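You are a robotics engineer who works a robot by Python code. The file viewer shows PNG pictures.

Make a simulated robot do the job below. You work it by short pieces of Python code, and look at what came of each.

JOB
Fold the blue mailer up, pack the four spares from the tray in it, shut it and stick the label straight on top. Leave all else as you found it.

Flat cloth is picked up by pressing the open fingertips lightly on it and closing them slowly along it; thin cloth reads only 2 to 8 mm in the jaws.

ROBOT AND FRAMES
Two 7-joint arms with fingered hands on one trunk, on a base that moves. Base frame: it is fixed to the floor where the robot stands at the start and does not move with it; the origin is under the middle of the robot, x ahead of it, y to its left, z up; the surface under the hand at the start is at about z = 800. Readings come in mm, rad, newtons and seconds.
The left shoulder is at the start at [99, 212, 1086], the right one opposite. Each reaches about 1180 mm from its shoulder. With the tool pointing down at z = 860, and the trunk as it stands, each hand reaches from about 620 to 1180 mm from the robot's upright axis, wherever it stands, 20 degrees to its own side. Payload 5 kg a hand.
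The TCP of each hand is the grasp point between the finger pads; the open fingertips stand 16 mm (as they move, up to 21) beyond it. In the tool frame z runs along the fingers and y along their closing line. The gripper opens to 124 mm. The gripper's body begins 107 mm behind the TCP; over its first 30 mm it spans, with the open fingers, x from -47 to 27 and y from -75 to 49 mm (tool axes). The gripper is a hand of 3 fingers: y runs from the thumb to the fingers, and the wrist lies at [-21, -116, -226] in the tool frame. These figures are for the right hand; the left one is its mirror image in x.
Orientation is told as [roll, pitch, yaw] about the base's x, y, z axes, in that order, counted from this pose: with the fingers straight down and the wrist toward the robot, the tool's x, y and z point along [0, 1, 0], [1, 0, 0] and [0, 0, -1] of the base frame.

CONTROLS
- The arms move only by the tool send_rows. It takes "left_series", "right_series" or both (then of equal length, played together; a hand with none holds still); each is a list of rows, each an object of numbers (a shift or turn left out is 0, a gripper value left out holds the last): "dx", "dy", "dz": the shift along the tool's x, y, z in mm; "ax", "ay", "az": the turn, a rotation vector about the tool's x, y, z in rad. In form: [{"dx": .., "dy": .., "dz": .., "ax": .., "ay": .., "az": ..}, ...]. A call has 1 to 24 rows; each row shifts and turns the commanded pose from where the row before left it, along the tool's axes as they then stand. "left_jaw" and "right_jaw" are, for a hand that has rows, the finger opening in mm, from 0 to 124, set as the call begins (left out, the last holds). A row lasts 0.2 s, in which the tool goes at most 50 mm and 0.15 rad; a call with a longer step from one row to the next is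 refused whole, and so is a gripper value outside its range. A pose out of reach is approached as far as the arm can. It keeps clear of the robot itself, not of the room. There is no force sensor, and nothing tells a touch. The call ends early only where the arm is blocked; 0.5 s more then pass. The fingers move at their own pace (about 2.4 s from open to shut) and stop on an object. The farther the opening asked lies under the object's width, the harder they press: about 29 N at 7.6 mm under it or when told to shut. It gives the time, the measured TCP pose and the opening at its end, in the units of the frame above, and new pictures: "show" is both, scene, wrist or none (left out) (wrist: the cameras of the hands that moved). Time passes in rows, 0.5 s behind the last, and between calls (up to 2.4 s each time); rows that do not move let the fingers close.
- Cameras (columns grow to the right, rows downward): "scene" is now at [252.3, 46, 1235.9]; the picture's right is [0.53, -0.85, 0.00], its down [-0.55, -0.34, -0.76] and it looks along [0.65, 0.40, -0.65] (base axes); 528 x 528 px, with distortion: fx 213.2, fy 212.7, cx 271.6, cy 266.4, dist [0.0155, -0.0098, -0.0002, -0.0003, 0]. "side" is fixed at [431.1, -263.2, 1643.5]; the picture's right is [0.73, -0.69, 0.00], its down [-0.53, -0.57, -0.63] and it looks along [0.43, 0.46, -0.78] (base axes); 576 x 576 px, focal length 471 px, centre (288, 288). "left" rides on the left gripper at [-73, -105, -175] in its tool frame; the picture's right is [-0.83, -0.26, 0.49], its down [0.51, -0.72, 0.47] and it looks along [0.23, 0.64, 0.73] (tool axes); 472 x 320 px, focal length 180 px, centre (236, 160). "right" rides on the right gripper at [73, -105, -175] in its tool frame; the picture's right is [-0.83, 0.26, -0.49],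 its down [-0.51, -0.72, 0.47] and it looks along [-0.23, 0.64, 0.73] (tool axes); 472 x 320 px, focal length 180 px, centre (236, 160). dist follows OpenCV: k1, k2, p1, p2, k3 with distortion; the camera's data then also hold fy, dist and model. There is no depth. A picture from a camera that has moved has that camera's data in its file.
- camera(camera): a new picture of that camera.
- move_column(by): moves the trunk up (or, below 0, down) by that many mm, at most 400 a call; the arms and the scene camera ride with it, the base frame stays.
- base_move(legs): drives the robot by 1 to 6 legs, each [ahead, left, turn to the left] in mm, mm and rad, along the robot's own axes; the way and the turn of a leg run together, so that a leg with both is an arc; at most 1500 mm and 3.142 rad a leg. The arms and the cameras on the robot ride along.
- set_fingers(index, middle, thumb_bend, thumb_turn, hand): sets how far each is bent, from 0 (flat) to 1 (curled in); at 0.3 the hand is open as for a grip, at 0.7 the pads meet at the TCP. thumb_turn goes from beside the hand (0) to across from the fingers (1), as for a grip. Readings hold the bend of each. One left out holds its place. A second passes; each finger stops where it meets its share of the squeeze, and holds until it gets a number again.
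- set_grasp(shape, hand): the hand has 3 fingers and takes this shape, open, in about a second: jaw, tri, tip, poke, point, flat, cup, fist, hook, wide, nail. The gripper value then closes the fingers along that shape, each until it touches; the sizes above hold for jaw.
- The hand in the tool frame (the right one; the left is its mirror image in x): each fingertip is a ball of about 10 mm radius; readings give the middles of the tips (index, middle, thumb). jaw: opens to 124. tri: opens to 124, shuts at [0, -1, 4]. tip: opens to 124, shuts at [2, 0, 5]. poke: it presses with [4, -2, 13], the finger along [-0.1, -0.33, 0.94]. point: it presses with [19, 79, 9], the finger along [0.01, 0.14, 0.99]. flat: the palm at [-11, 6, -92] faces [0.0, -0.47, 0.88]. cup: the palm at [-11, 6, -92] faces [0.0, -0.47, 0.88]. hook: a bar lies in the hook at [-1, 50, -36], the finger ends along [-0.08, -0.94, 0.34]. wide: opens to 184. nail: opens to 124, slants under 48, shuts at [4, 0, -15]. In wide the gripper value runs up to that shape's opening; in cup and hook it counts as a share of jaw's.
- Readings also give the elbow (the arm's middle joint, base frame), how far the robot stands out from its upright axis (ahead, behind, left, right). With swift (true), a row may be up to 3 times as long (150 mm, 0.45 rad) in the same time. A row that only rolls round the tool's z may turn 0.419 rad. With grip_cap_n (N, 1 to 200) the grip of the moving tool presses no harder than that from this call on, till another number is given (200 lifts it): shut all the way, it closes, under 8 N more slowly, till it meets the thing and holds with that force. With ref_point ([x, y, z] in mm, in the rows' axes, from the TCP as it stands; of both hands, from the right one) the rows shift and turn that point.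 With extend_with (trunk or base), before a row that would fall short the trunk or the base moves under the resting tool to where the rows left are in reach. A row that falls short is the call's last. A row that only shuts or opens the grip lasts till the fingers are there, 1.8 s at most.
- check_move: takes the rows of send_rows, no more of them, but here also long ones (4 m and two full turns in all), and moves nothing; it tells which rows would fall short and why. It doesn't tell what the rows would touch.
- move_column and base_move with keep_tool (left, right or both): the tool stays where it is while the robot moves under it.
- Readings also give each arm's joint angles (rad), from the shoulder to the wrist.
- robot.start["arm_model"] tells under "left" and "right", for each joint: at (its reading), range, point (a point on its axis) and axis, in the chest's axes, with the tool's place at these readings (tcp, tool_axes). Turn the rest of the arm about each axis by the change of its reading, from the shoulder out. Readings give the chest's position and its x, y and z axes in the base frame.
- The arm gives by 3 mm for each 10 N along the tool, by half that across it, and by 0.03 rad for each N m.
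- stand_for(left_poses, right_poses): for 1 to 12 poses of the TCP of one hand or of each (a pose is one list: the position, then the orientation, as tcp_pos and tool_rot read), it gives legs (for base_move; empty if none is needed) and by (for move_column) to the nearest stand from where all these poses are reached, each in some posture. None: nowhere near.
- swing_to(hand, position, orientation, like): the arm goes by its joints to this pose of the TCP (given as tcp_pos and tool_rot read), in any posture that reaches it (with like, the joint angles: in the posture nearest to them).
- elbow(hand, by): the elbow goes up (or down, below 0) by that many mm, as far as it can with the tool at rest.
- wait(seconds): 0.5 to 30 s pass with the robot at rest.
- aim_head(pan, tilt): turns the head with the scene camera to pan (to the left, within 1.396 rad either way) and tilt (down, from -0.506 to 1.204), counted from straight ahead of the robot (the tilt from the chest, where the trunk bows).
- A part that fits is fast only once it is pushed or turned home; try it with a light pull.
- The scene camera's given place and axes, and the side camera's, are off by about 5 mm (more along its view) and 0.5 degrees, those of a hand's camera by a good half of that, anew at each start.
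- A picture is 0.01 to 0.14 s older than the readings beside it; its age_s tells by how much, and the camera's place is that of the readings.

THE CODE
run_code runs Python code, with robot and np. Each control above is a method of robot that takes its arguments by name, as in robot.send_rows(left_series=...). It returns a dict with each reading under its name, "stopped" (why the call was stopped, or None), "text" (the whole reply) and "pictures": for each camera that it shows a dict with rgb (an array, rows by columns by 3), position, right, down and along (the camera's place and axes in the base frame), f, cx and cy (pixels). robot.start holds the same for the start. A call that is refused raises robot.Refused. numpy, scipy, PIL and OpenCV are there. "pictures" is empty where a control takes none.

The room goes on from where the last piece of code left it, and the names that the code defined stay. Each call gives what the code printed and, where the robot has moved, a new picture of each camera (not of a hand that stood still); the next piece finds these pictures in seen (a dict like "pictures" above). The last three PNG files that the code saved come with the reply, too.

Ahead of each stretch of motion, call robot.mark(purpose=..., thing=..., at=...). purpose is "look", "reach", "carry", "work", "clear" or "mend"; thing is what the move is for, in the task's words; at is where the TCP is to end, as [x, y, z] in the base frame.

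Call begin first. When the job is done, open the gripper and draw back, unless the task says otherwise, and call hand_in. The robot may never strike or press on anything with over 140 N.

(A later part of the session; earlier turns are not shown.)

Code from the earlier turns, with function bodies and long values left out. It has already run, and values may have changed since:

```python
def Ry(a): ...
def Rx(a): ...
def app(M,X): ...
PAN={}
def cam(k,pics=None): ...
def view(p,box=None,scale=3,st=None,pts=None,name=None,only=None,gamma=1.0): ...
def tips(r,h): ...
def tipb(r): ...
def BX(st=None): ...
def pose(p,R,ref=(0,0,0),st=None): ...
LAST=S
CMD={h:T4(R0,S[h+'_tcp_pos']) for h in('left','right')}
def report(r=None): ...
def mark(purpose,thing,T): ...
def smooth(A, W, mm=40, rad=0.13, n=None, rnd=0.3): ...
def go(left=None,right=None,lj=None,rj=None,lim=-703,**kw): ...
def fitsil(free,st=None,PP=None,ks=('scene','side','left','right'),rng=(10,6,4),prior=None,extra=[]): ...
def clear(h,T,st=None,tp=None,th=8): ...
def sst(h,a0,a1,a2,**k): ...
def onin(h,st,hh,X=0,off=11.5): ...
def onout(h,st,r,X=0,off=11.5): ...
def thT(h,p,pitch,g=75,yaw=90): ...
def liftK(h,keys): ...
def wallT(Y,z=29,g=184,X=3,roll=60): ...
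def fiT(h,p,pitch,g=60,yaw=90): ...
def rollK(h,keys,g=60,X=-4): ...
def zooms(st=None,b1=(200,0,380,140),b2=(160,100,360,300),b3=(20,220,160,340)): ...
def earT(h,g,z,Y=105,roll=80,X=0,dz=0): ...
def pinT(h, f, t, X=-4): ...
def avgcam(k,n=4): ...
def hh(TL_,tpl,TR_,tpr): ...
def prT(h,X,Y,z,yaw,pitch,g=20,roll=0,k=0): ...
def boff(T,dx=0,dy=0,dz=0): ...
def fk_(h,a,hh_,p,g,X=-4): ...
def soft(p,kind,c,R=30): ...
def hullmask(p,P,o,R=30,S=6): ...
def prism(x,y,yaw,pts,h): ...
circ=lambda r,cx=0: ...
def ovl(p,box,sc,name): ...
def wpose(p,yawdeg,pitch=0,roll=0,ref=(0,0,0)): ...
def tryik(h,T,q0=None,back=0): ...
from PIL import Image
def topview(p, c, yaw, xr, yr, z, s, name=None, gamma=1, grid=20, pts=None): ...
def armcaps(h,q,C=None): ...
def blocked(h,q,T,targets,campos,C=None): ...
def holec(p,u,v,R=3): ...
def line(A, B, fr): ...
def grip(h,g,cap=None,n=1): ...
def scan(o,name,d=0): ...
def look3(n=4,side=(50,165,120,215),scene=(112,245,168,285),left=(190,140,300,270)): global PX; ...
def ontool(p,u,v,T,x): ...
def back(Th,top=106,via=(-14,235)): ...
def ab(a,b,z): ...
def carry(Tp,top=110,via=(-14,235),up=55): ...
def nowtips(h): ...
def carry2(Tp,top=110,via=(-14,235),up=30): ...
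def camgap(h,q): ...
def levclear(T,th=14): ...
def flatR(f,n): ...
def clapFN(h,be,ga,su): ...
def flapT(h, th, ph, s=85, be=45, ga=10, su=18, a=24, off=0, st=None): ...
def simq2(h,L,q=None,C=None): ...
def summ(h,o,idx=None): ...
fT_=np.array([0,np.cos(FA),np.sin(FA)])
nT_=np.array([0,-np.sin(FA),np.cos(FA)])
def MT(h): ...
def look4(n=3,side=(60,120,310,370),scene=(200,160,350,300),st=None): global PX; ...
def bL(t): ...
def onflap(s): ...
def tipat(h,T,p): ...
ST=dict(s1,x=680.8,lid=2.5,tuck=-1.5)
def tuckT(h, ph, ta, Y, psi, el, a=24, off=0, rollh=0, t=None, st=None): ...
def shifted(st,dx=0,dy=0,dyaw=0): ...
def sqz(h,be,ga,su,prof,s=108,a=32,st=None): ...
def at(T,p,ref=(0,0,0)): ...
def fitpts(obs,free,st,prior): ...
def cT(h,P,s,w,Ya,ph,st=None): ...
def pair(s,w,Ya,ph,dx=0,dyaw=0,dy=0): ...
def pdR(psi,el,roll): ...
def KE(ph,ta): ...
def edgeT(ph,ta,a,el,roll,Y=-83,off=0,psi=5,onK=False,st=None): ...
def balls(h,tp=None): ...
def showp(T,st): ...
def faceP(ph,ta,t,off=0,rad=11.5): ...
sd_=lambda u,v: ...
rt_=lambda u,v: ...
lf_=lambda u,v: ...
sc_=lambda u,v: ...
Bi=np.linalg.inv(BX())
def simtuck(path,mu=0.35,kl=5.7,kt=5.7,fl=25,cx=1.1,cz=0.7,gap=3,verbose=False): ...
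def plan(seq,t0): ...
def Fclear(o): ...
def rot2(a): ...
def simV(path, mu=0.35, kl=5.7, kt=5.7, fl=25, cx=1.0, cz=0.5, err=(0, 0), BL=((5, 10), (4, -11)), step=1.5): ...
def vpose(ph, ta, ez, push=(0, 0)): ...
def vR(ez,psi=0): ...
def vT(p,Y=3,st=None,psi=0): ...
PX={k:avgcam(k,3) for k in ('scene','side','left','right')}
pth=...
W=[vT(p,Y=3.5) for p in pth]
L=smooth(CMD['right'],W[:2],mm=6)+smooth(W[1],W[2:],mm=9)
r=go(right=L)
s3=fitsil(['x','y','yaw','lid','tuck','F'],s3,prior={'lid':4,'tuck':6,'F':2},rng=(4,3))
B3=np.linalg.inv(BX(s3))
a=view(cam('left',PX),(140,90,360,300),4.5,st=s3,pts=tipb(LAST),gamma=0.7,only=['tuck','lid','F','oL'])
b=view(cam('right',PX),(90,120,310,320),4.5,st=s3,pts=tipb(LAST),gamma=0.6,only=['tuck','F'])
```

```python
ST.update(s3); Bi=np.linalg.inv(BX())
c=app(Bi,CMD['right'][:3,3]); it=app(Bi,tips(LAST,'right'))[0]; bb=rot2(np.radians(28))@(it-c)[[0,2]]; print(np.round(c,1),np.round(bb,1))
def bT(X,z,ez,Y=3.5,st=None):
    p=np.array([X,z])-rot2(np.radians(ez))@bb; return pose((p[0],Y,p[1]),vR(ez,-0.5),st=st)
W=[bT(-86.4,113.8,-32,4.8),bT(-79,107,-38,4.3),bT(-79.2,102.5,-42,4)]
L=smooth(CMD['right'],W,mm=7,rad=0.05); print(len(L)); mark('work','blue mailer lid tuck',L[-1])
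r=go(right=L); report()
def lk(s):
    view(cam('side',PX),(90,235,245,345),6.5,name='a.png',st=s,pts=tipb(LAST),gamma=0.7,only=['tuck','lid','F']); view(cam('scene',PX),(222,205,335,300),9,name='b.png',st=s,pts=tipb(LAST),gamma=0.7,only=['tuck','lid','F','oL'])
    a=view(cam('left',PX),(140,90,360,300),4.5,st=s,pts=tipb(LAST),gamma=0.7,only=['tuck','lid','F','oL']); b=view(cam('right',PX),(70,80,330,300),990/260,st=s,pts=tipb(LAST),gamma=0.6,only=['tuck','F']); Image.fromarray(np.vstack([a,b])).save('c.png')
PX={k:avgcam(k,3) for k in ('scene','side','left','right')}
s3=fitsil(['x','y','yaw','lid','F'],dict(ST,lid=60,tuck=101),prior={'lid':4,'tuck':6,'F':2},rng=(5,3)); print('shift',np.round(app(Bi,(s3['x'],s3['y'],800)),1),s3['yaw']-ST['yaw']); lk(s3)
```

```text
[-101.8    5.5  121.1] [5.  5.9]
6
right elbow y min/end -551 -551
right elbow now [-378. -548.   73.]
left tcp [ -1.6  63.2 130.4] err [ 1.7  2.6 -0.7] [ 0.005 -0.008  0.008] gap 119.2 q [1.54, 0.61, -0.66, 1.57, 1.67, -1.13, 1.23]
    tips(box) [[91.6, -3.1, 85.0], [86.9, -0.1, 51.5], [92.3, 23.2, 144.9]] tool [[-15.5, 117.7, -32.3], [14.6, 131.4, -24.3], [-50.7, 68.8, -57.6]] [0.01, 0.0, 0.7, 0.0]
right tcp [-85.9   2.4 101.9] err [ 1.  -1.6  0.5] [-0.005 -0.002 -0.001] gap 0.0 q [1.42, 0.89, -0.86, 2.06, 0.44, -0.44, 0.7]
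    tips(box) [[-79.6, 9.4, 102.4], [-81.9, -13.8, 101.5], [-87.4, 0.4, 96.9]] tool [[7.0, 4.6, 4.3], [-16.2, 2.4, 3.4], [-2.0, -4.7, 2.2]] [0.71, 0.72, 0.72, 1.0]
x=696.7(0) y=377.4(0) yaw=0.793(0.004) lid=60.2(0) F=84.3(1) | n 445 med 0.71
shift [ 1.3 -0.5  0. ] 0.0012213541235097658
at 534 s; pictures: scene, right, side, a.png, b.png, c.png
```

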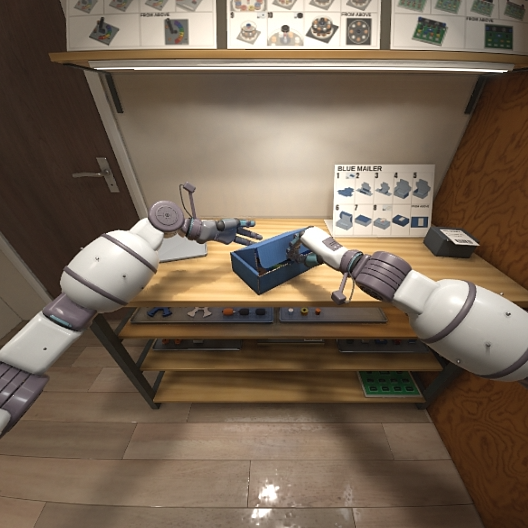

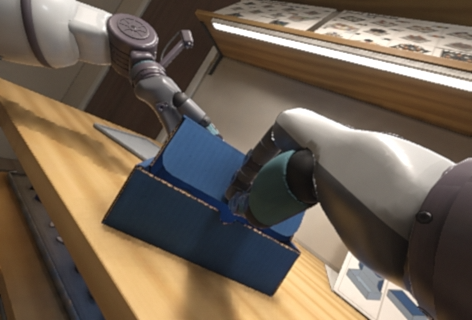

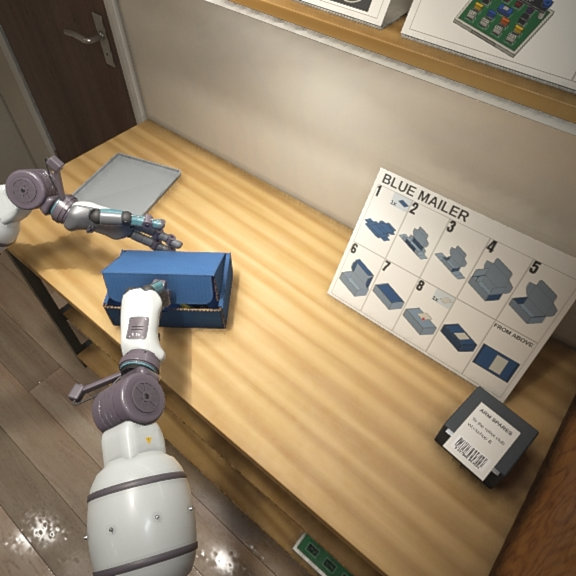

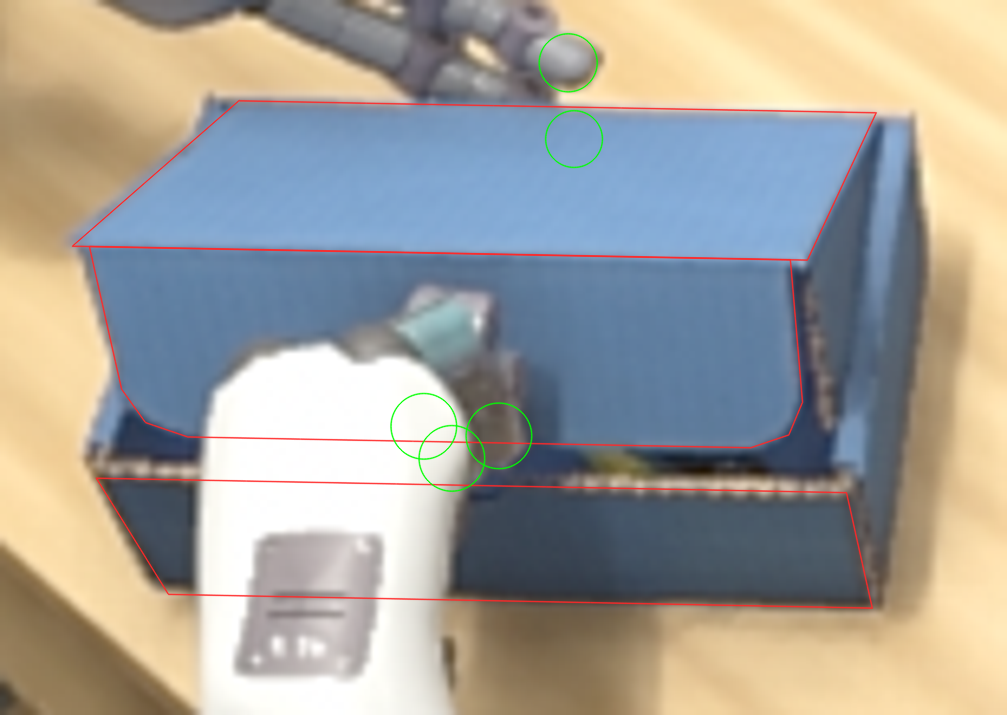

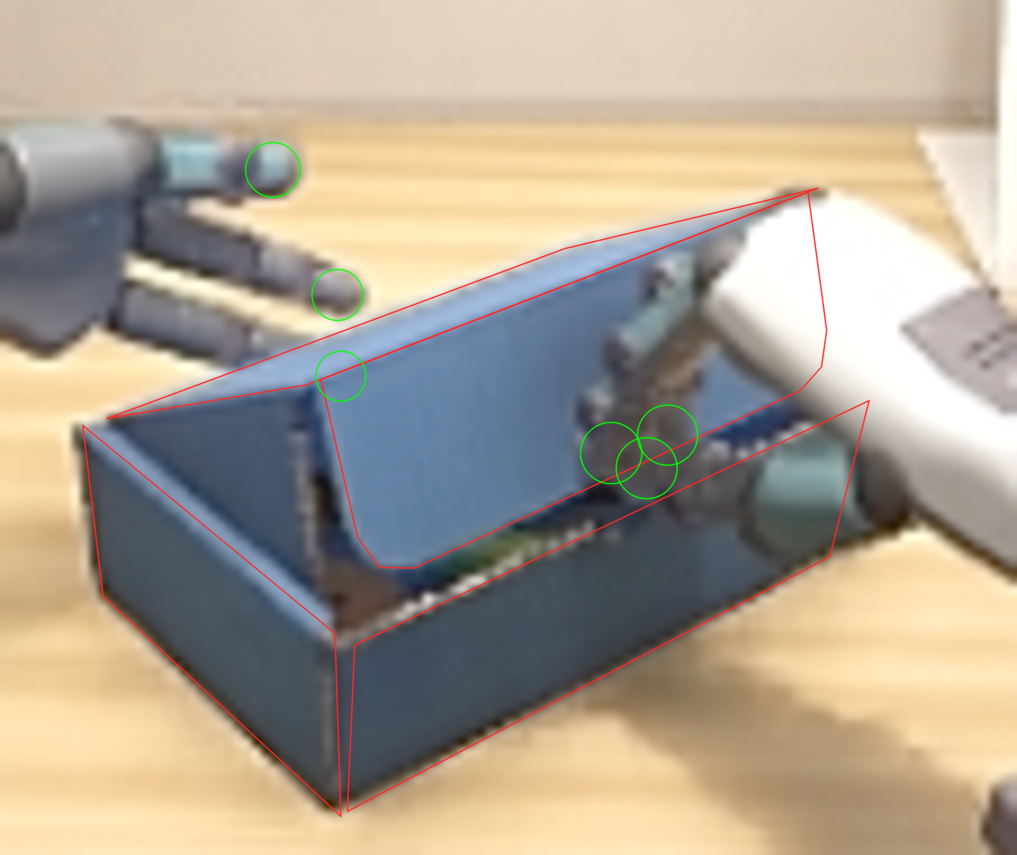

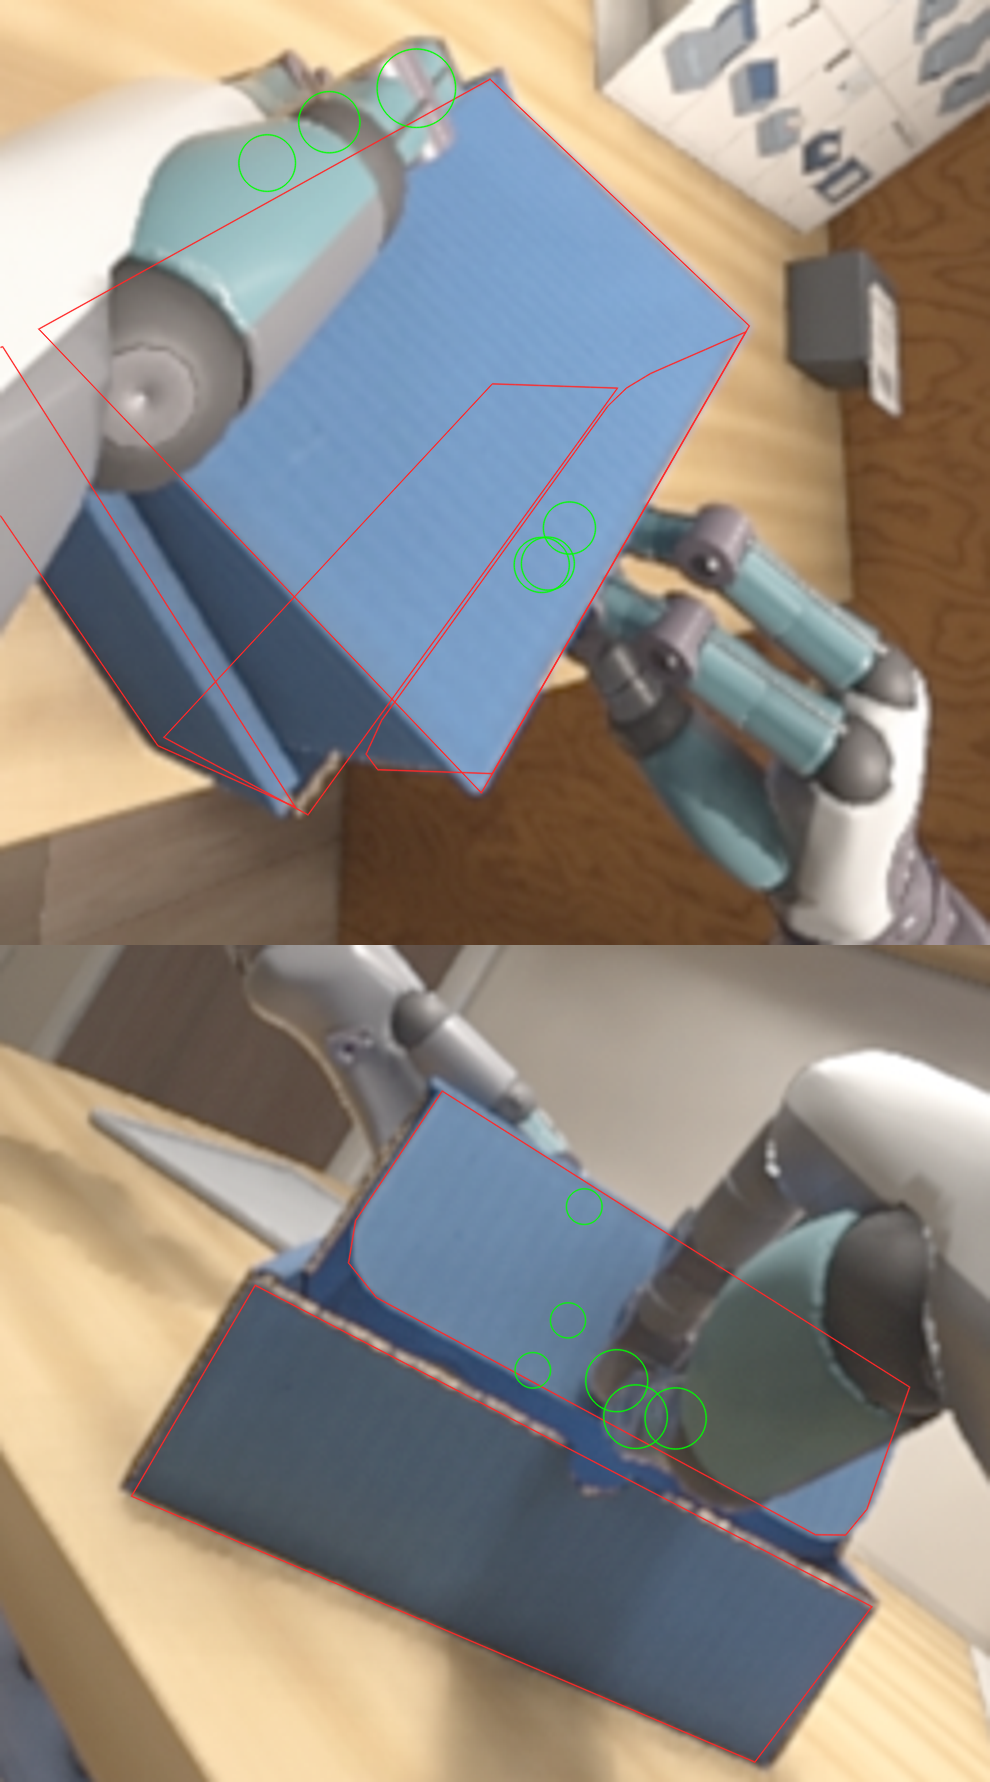

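```python
W=[bT(-79.4,94.5,-50,4.5),bT(-80.8,88.3,-58,5)]
L=smooth(CMD['right'],W,mm=6,rad=0.06); print(len(L)); mark('work','blue mailer lid tuck',L[-1])
r=go(right=L); report()
PX={k:avgcam(k,2) for k in ('scene','side','left','right')}
s3=fitsil(['x','y','yaw','lid'],dict(s3,lid=67,tuck=100,F=85.5),prior={'lid':4,'tuck':6,'F':2},rng=(5,3)); print('shift',np.round(app(Bi,(s3['x'],s3['y'],800)),1),s3['yaw']-ST['yaw'],KE(s3['lid'],100)); lk(s3)
```

```text
5
right elbow y min/end -555 -553
right elbow now [-341. -552.  134.]
left tcp [ -1.8  63.  130.4] err [ 1.5  2.4 -0.7] [ 0.004 -0.008  0.006] gap 119.2 q [1.54, 0.61, -0.66, 1.57, 1.67, -1.13, 1.23]
    tips(box) [[91.2, -3.5, 85.0], [86.6, -0.5, 51.5], [92.0, 22.8, 144.9]] tool [[-15.5, 117.7, -32.3], [14.6, 131.4, -24.3], [-50.7, 68.8, -57.6]] [0.01, 0.0, 0.7, 0.0]
right tcp [-88.9   4.   91. ] err [-0.4 -1.   1.6] [-0.002 -0.012 -0.007] gap 0.0 q [1.66, 0.91, -1.04, 2.04, 0.74, -0.67, 0.59]
    tips(box) [[-82.9, 13.5, 89.7], [-87.2, -11.7, 88.8], [-90.5, 1.7, 87.0]] tool [[9.6, 4.2, 4.2], [-15.7, 0.4, 2.9], [-2.3, -3.5, 2.5]] [0.71, 0.72, 0.73, 1.0]
x=696.1(0) y=377.4(0) yaw=0.803(0.004) lid=64.0(0) | n 425 med 0.61
shift [ 0.9 -0.   0. ] 0.011841095452718053 (array([-58.26762627, 142.65609936]), array([-76.96269317,  77.27648118]))
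at 535 s; pictures: scene, right, side, a.png, b.png, c.png
```

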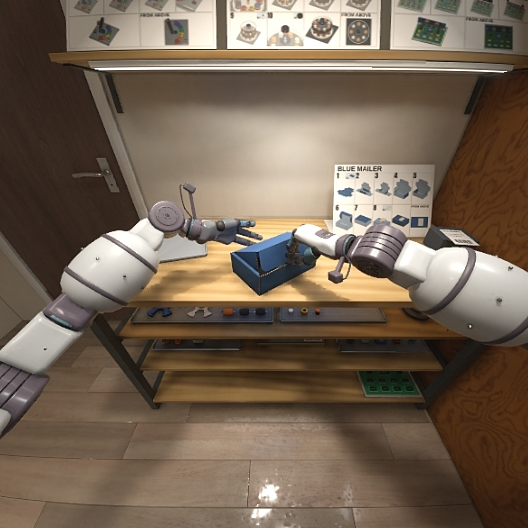

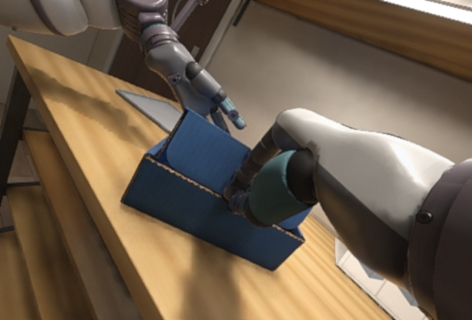

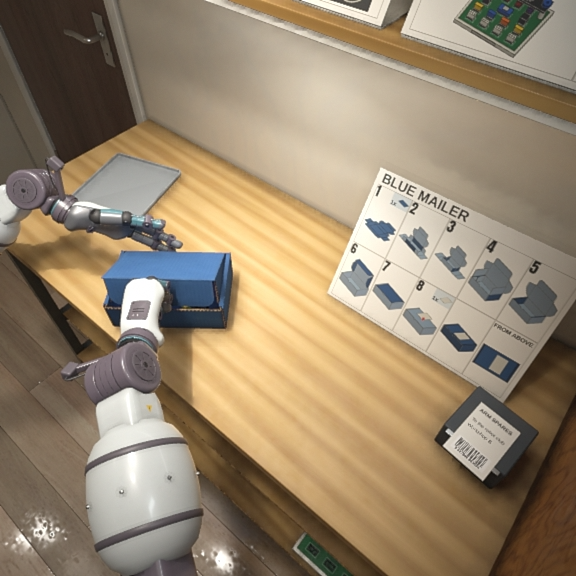

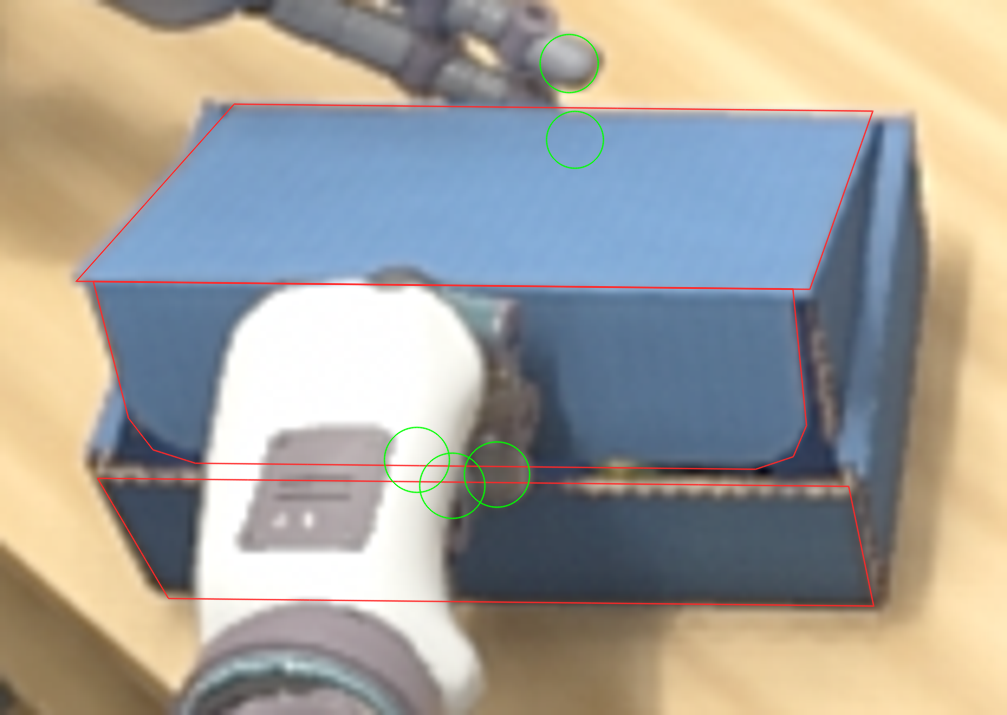

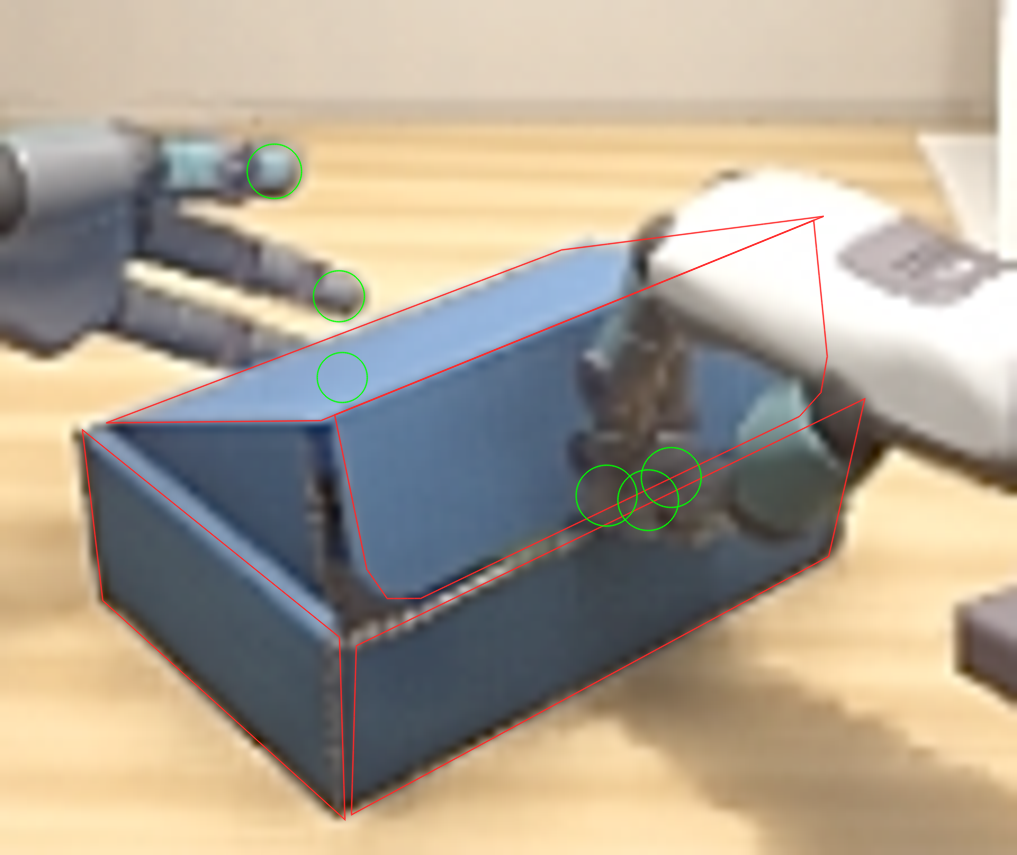

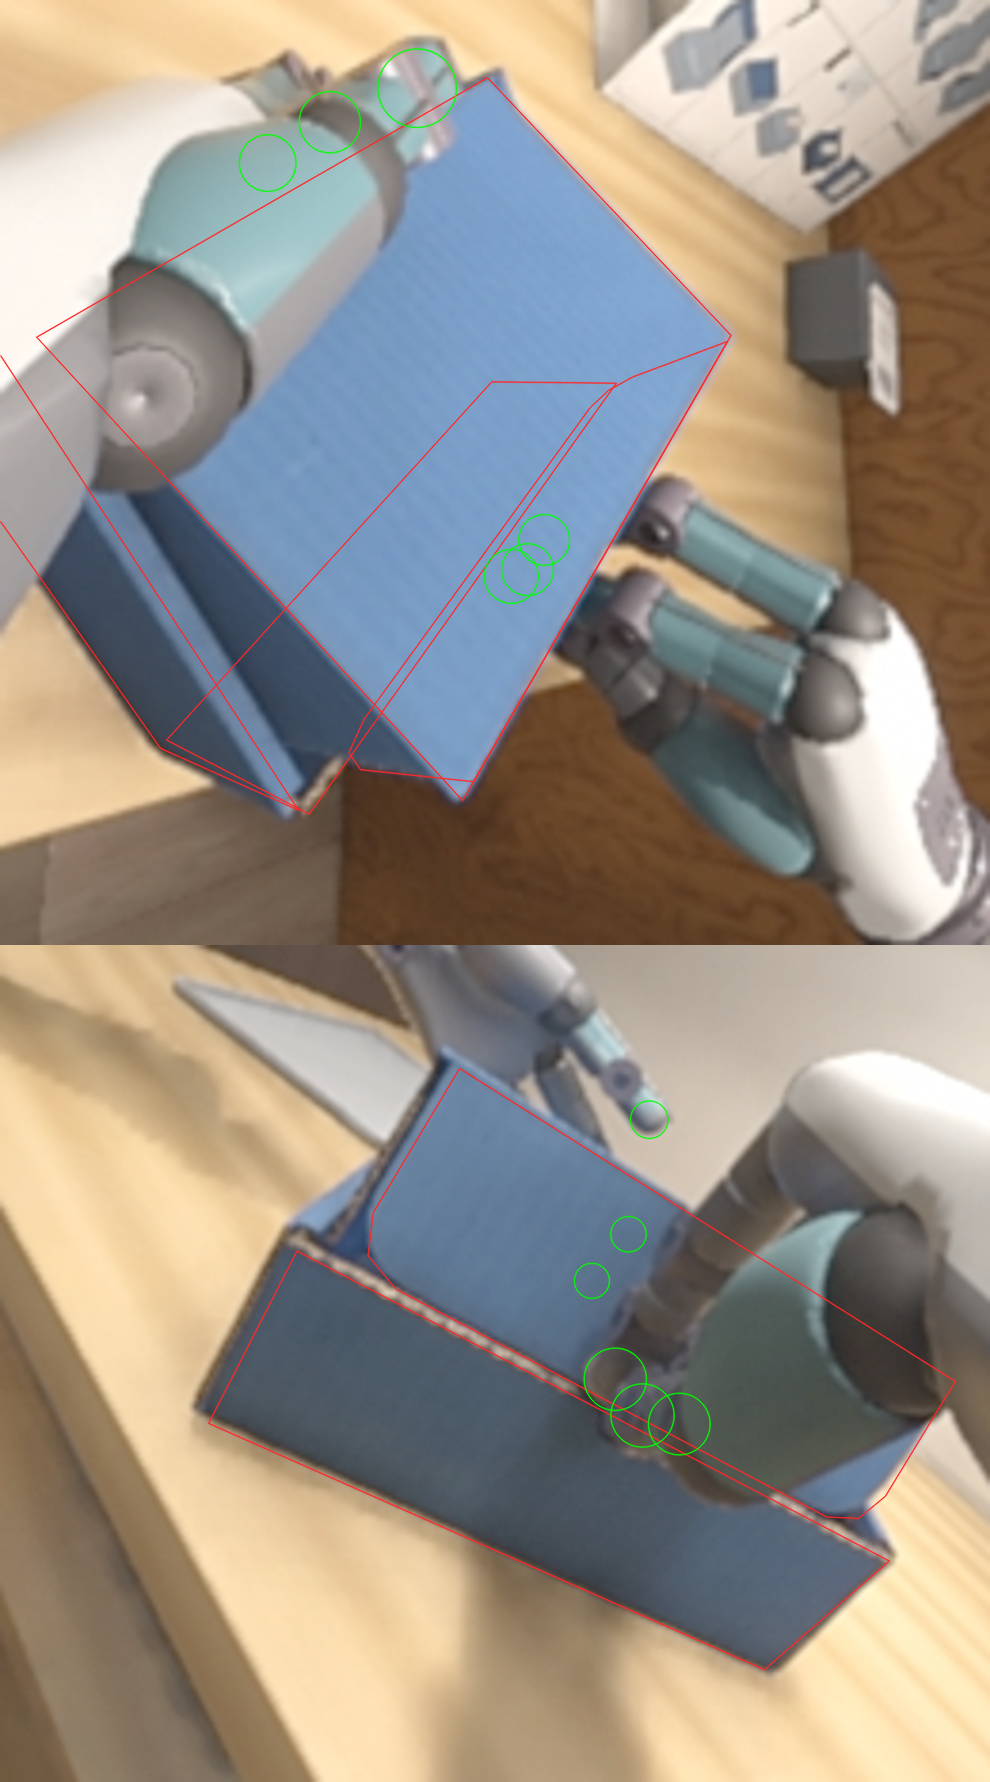

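```python
ST.update(s3); ST['yaw']=0.797; Bi=np.linalg.inv(BX())
RL=Bi[:3,:3]@CMD['left'][:3,:3]; print('finger',np.round(RL@fT_,2),'palm',np.round(RL@nT_,2),'cmd tip',np.round(app(Bi@CMD['left'],MT('left')),1),'meas',np.round(app(Bi,tips(LAST,'left'))[1],1))
print(clear('left',CMD['left'],tp='flat',th=15))
def lidP(ph,s,off): p=np.radians(ph); return (76.6-s*np.sin(p)+off*np.cos(p),77+s*np.cos(p)+off*np.sin(p))
fL=RL@fT_
def lT(X,z,th,Y=0,up=0): return pose((X,Y,z),Rx(np.radians(up))@Ry(-np.radians(th))@RL,MT('left'))
q=None;A=CMD['left']
for (X,z),th,up,ph in [((84.5,72),0,0,64),((82.5,82),5,2,64),(lidP(64,10,9),10,4,64),(lidP(66,35,9),15,6,66),(lidP(74,70,9),25,8,74),(lidP(90,120,9),35,10,90)]:
    T=lT(X,z,th,up=up); o=simq2('left',smooth(A,[T]),q); q=o[-1][0]; A=T; print(round(X),round(z),summ('left',o),'|',clear('left',T,dict(ST,lid=ph,tuck=95),tp='flat',th=10))
```

```text
finger [-0.21 -0.84 -0.5 ] palm [-0.96  0.08  0.27] cmd tip [83. -4. 52.] meas [85.7 -0.9 51.5]
B:mid-7,idx-2 lid:mid+4,idx-2
84 72 e0.000 m0.86 elbY485 elbZ63..63 cam110 [1.56, 0.61, -0.65, 1.57, 1.69, -1.14, 1.25] | B:mid-6 lid:mid-3
82 82 e0.000 m0.85 elbY489 elbZ77..77 cam110 [1.59, 0.62, -0.69, 1.61, 1.62, -1.16, 1.28] | B:mid-5 lid:mid-5
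72 89 e0.000 m0.84 elbY492 elbZ88..88 cam110 [1.62, 0.63, -0.73, 1.67, 1.55, -1.17, 1.31] | B:mid+4 lid:mid-3
48 99 e0.000 m0.77 elbY493 elbZ98..98 cam110 [1.66, 0.64, -0.77, 1.75, 1.46, -1.19, 1.38] | lid:mid-3
12 105 e0.000 m0.64 elbY494 elbZ103..107 cam110 [1.69, 0.64, -0.84, 1.88, 1.3, -1.21, 1.44] | lid:mid-4
-43 86 e0.000 m0.49 elbY485 elbZ102..105 cam110 [1.69, 0.63, -0.94, 2.03, 1.1, -1.25, 1.53] | lid:mid-3
at 535 s; pictures: none, as the robot has not moved
```

```python
W=[lT(83,72,0,-4),lT(82.4,77,2,-4),lT(80.6,79.8,4,-4),lT(*lidP(64,2,4.3),6,-4,1),lT(*lidP(65,15,4),9,-4,3),lT(*lidP(68,30,4),12,-4,4),lT(*lidP(72,48,5),16,-3,5),lT(*lidP(76,66,6),21,-3,6)]
L=line(CMD['left'],W[0],[0.3,0.65,1])+W[1:4]+smooth(W[3],W[4:],mm=9)
print(len(L)); mark('work','blue mailer lid',L[-1])
r=go(left=L); report()
PX={k:avgcam(k,2) for k in ('scene','side','left','right')}
s3=fitsil(['x','y','yaw','lid'],dict(ST,lid=75,tuck=96),prior={'lid':6},rng=(8,5,3)); print('shift',np.round(app(Bi,(s3['x'],s3['y'],800)),1),s3['yaw']-ST['yaw'],KE(s3['lid'],96)); lk(s3)
```

```text
15
left tcp [-90.2  57.6 151.2] err [5.1 0.7 3.2] [-0.012 -0.033  0.014] gap 119.2 q [1.66, 0.65, -0.81, 1.87, 1.31, -1.17, 1.44]
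    tips(box) [[13.4, -7.5, 138.5], [26.3, -0.8, 106.4], [-8.8, 13.4, 196.3]] tool [[-15.5, 117.7, -32.3], [15.4, 134.1, -27.8], [-50.7, 68.8, -57.6]] [0.01, 0.0, 0.7, 0.0]
right tcp [-89.7   3.8  89.2] err [-0.4 -1.7 -0.2] [-0.001 -0.009 -0.008] gap 0.0 q [1.66, 0.91, -1.04, 2.04, 0.74, -0.68, 0.6]
    tips(box) [[-83.7, 13.3, 87.9], [-87.8, -12.1, 87.7], [-91.4, 1.5, 85.2]] tool [[9.6, 4.2, 4.2], [-15.9, 1.1, 2.5], [-2.3, -3.5, 2.5]] [0.71, 0.72, 0.73, 1.0]
x=694.8(0) y=375.9(0) yaw=0.812(0.005) lid=65.4(0) | n 384 med 0.79
shift [-2.  -0.1  0. ] 0.014990115576615004 (array([-59.76540431, 139.48581046]), array([-81.475284  ,  75.04451062]))
at 539 s; pictures: scene, left, side, a.png, b.png, c.png
```

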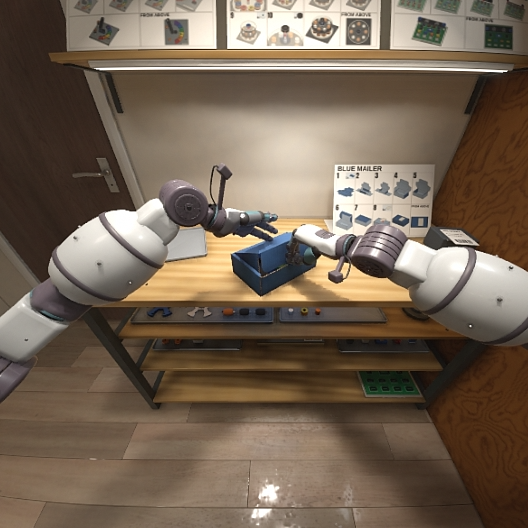

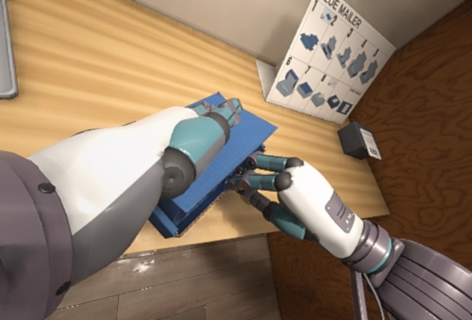

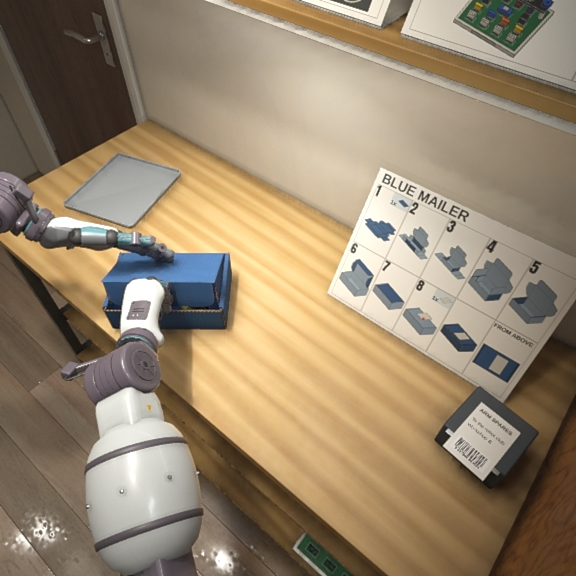

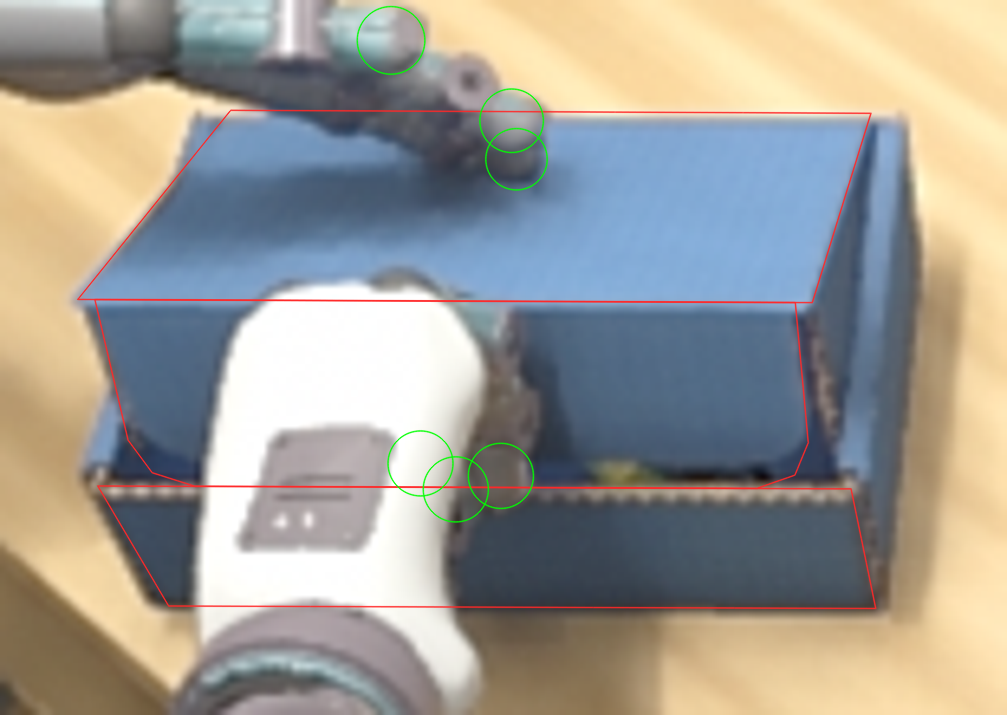

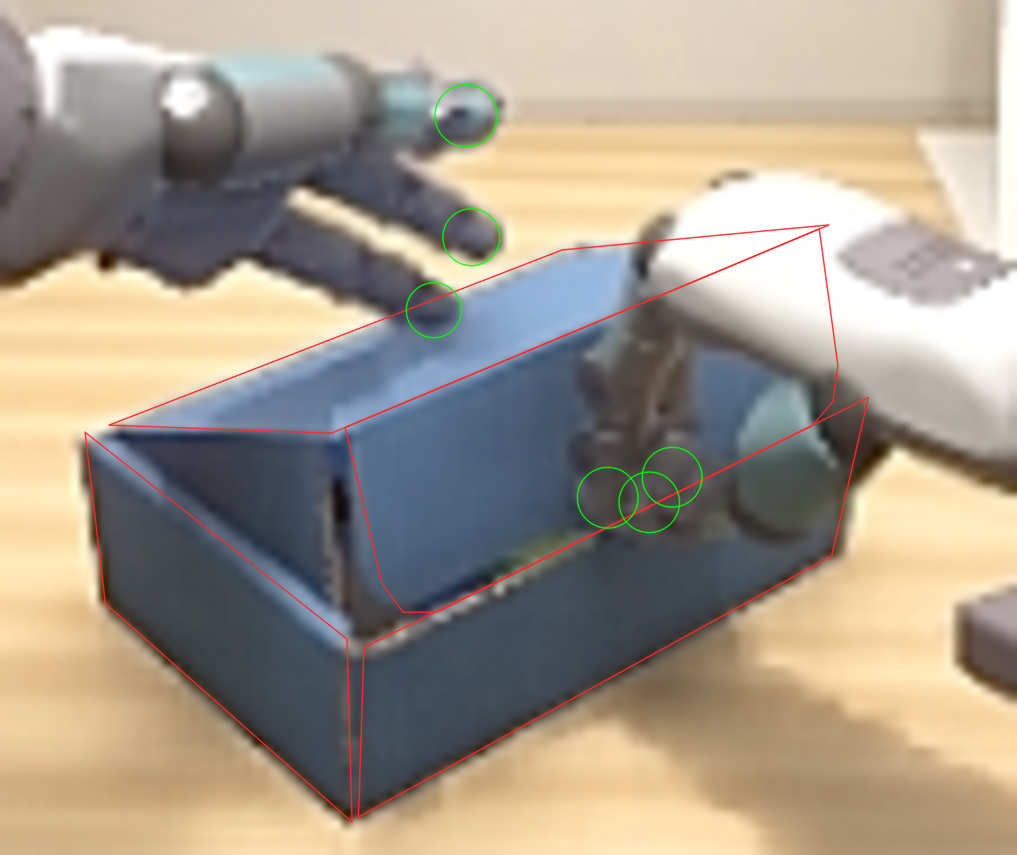

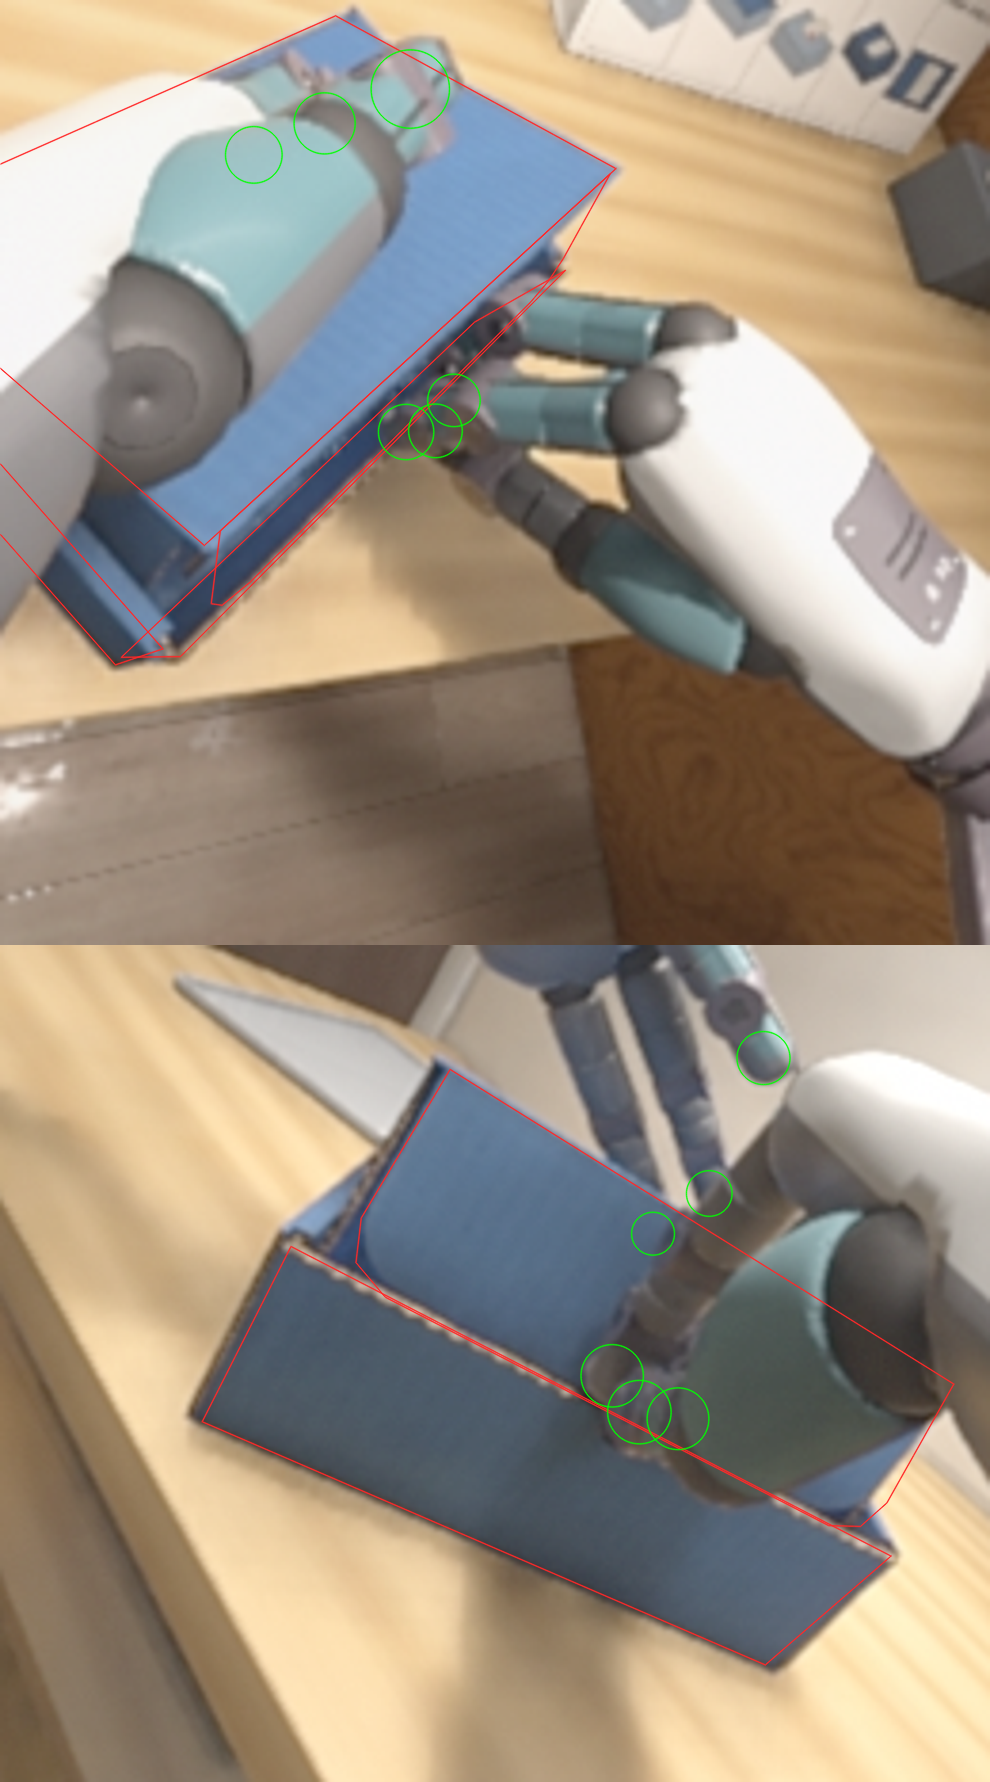

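```python
print(PAN['dR'],PAN['lid'])
s3=fitsil(['x','y','yaw','lid'],dict(s3,tuck=103),prior={'lid':3},rng=(4,3)); print('shift',np.round(app(Bi,(s3['x'],s3['y'],800)),1),s3['yaw']-ST['yaw'],KE(s3['lid'],103))
view(cam('side',PX),(185,240,245,340),10,name='a.png',gamma=0.55); view(cam('scene',PX),(225,235,280,300),15,name='b.png',gamma=0.55)
a=view(cam('left',PX),(140,180,220,250),11,gamma=0.55); b=view(cam('right',PX),(130,100,210,185),11,gamma=0.5); Image.fromarray(np.vstack([a,b])).save('c.png')
```

```text
('lid', (np.float64(0.0), np.float64(-109.51399810895809), np.float64(0.0)), (-1, 0, 0), [(np.float64(154.13081215334842), np.float64(-109.51399810895809)), (np.float64(159.20090465839277), np.float64(-123.71025712308227)), (np.float64(174.41118217352582), np.float64(-142.97660864225082)), (np.float64(215.98594071488955), np.float64(-174.41118217352582)), (np.float64(271.7569582703775), np.float64(-174.41118217352582)), (np.float64(293.0513467915638), np.float64(-109.51399810895809))]) ('B', (np.float64(152.10277515133066), np.float64(0.0), np.float64(0.0)), (0, -1, 0), [(np.float64(152.10277515133066), np.float64(109.51399810895809)), (np.float64(302.1775133006436), np.float64(109.51399810895809)), (np.float64(302.1775133006436), np.float64(-109.51399810895809)), (np.float64(152.10277515133066), np.float64(-109.51399810895809))])
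x=694.5(0) y=375.5(0) yaw=0.815(0.005) lid=65.3(0) | n 377 med 0.79
shift [-2.4 -0.2  0. ] 0.018103511265805894 (array([-59.69689377, 139.63510797]), array([-73.46446583,  73.04341209]))
at 539 s; pictures: a.png, b.png, c.png
```

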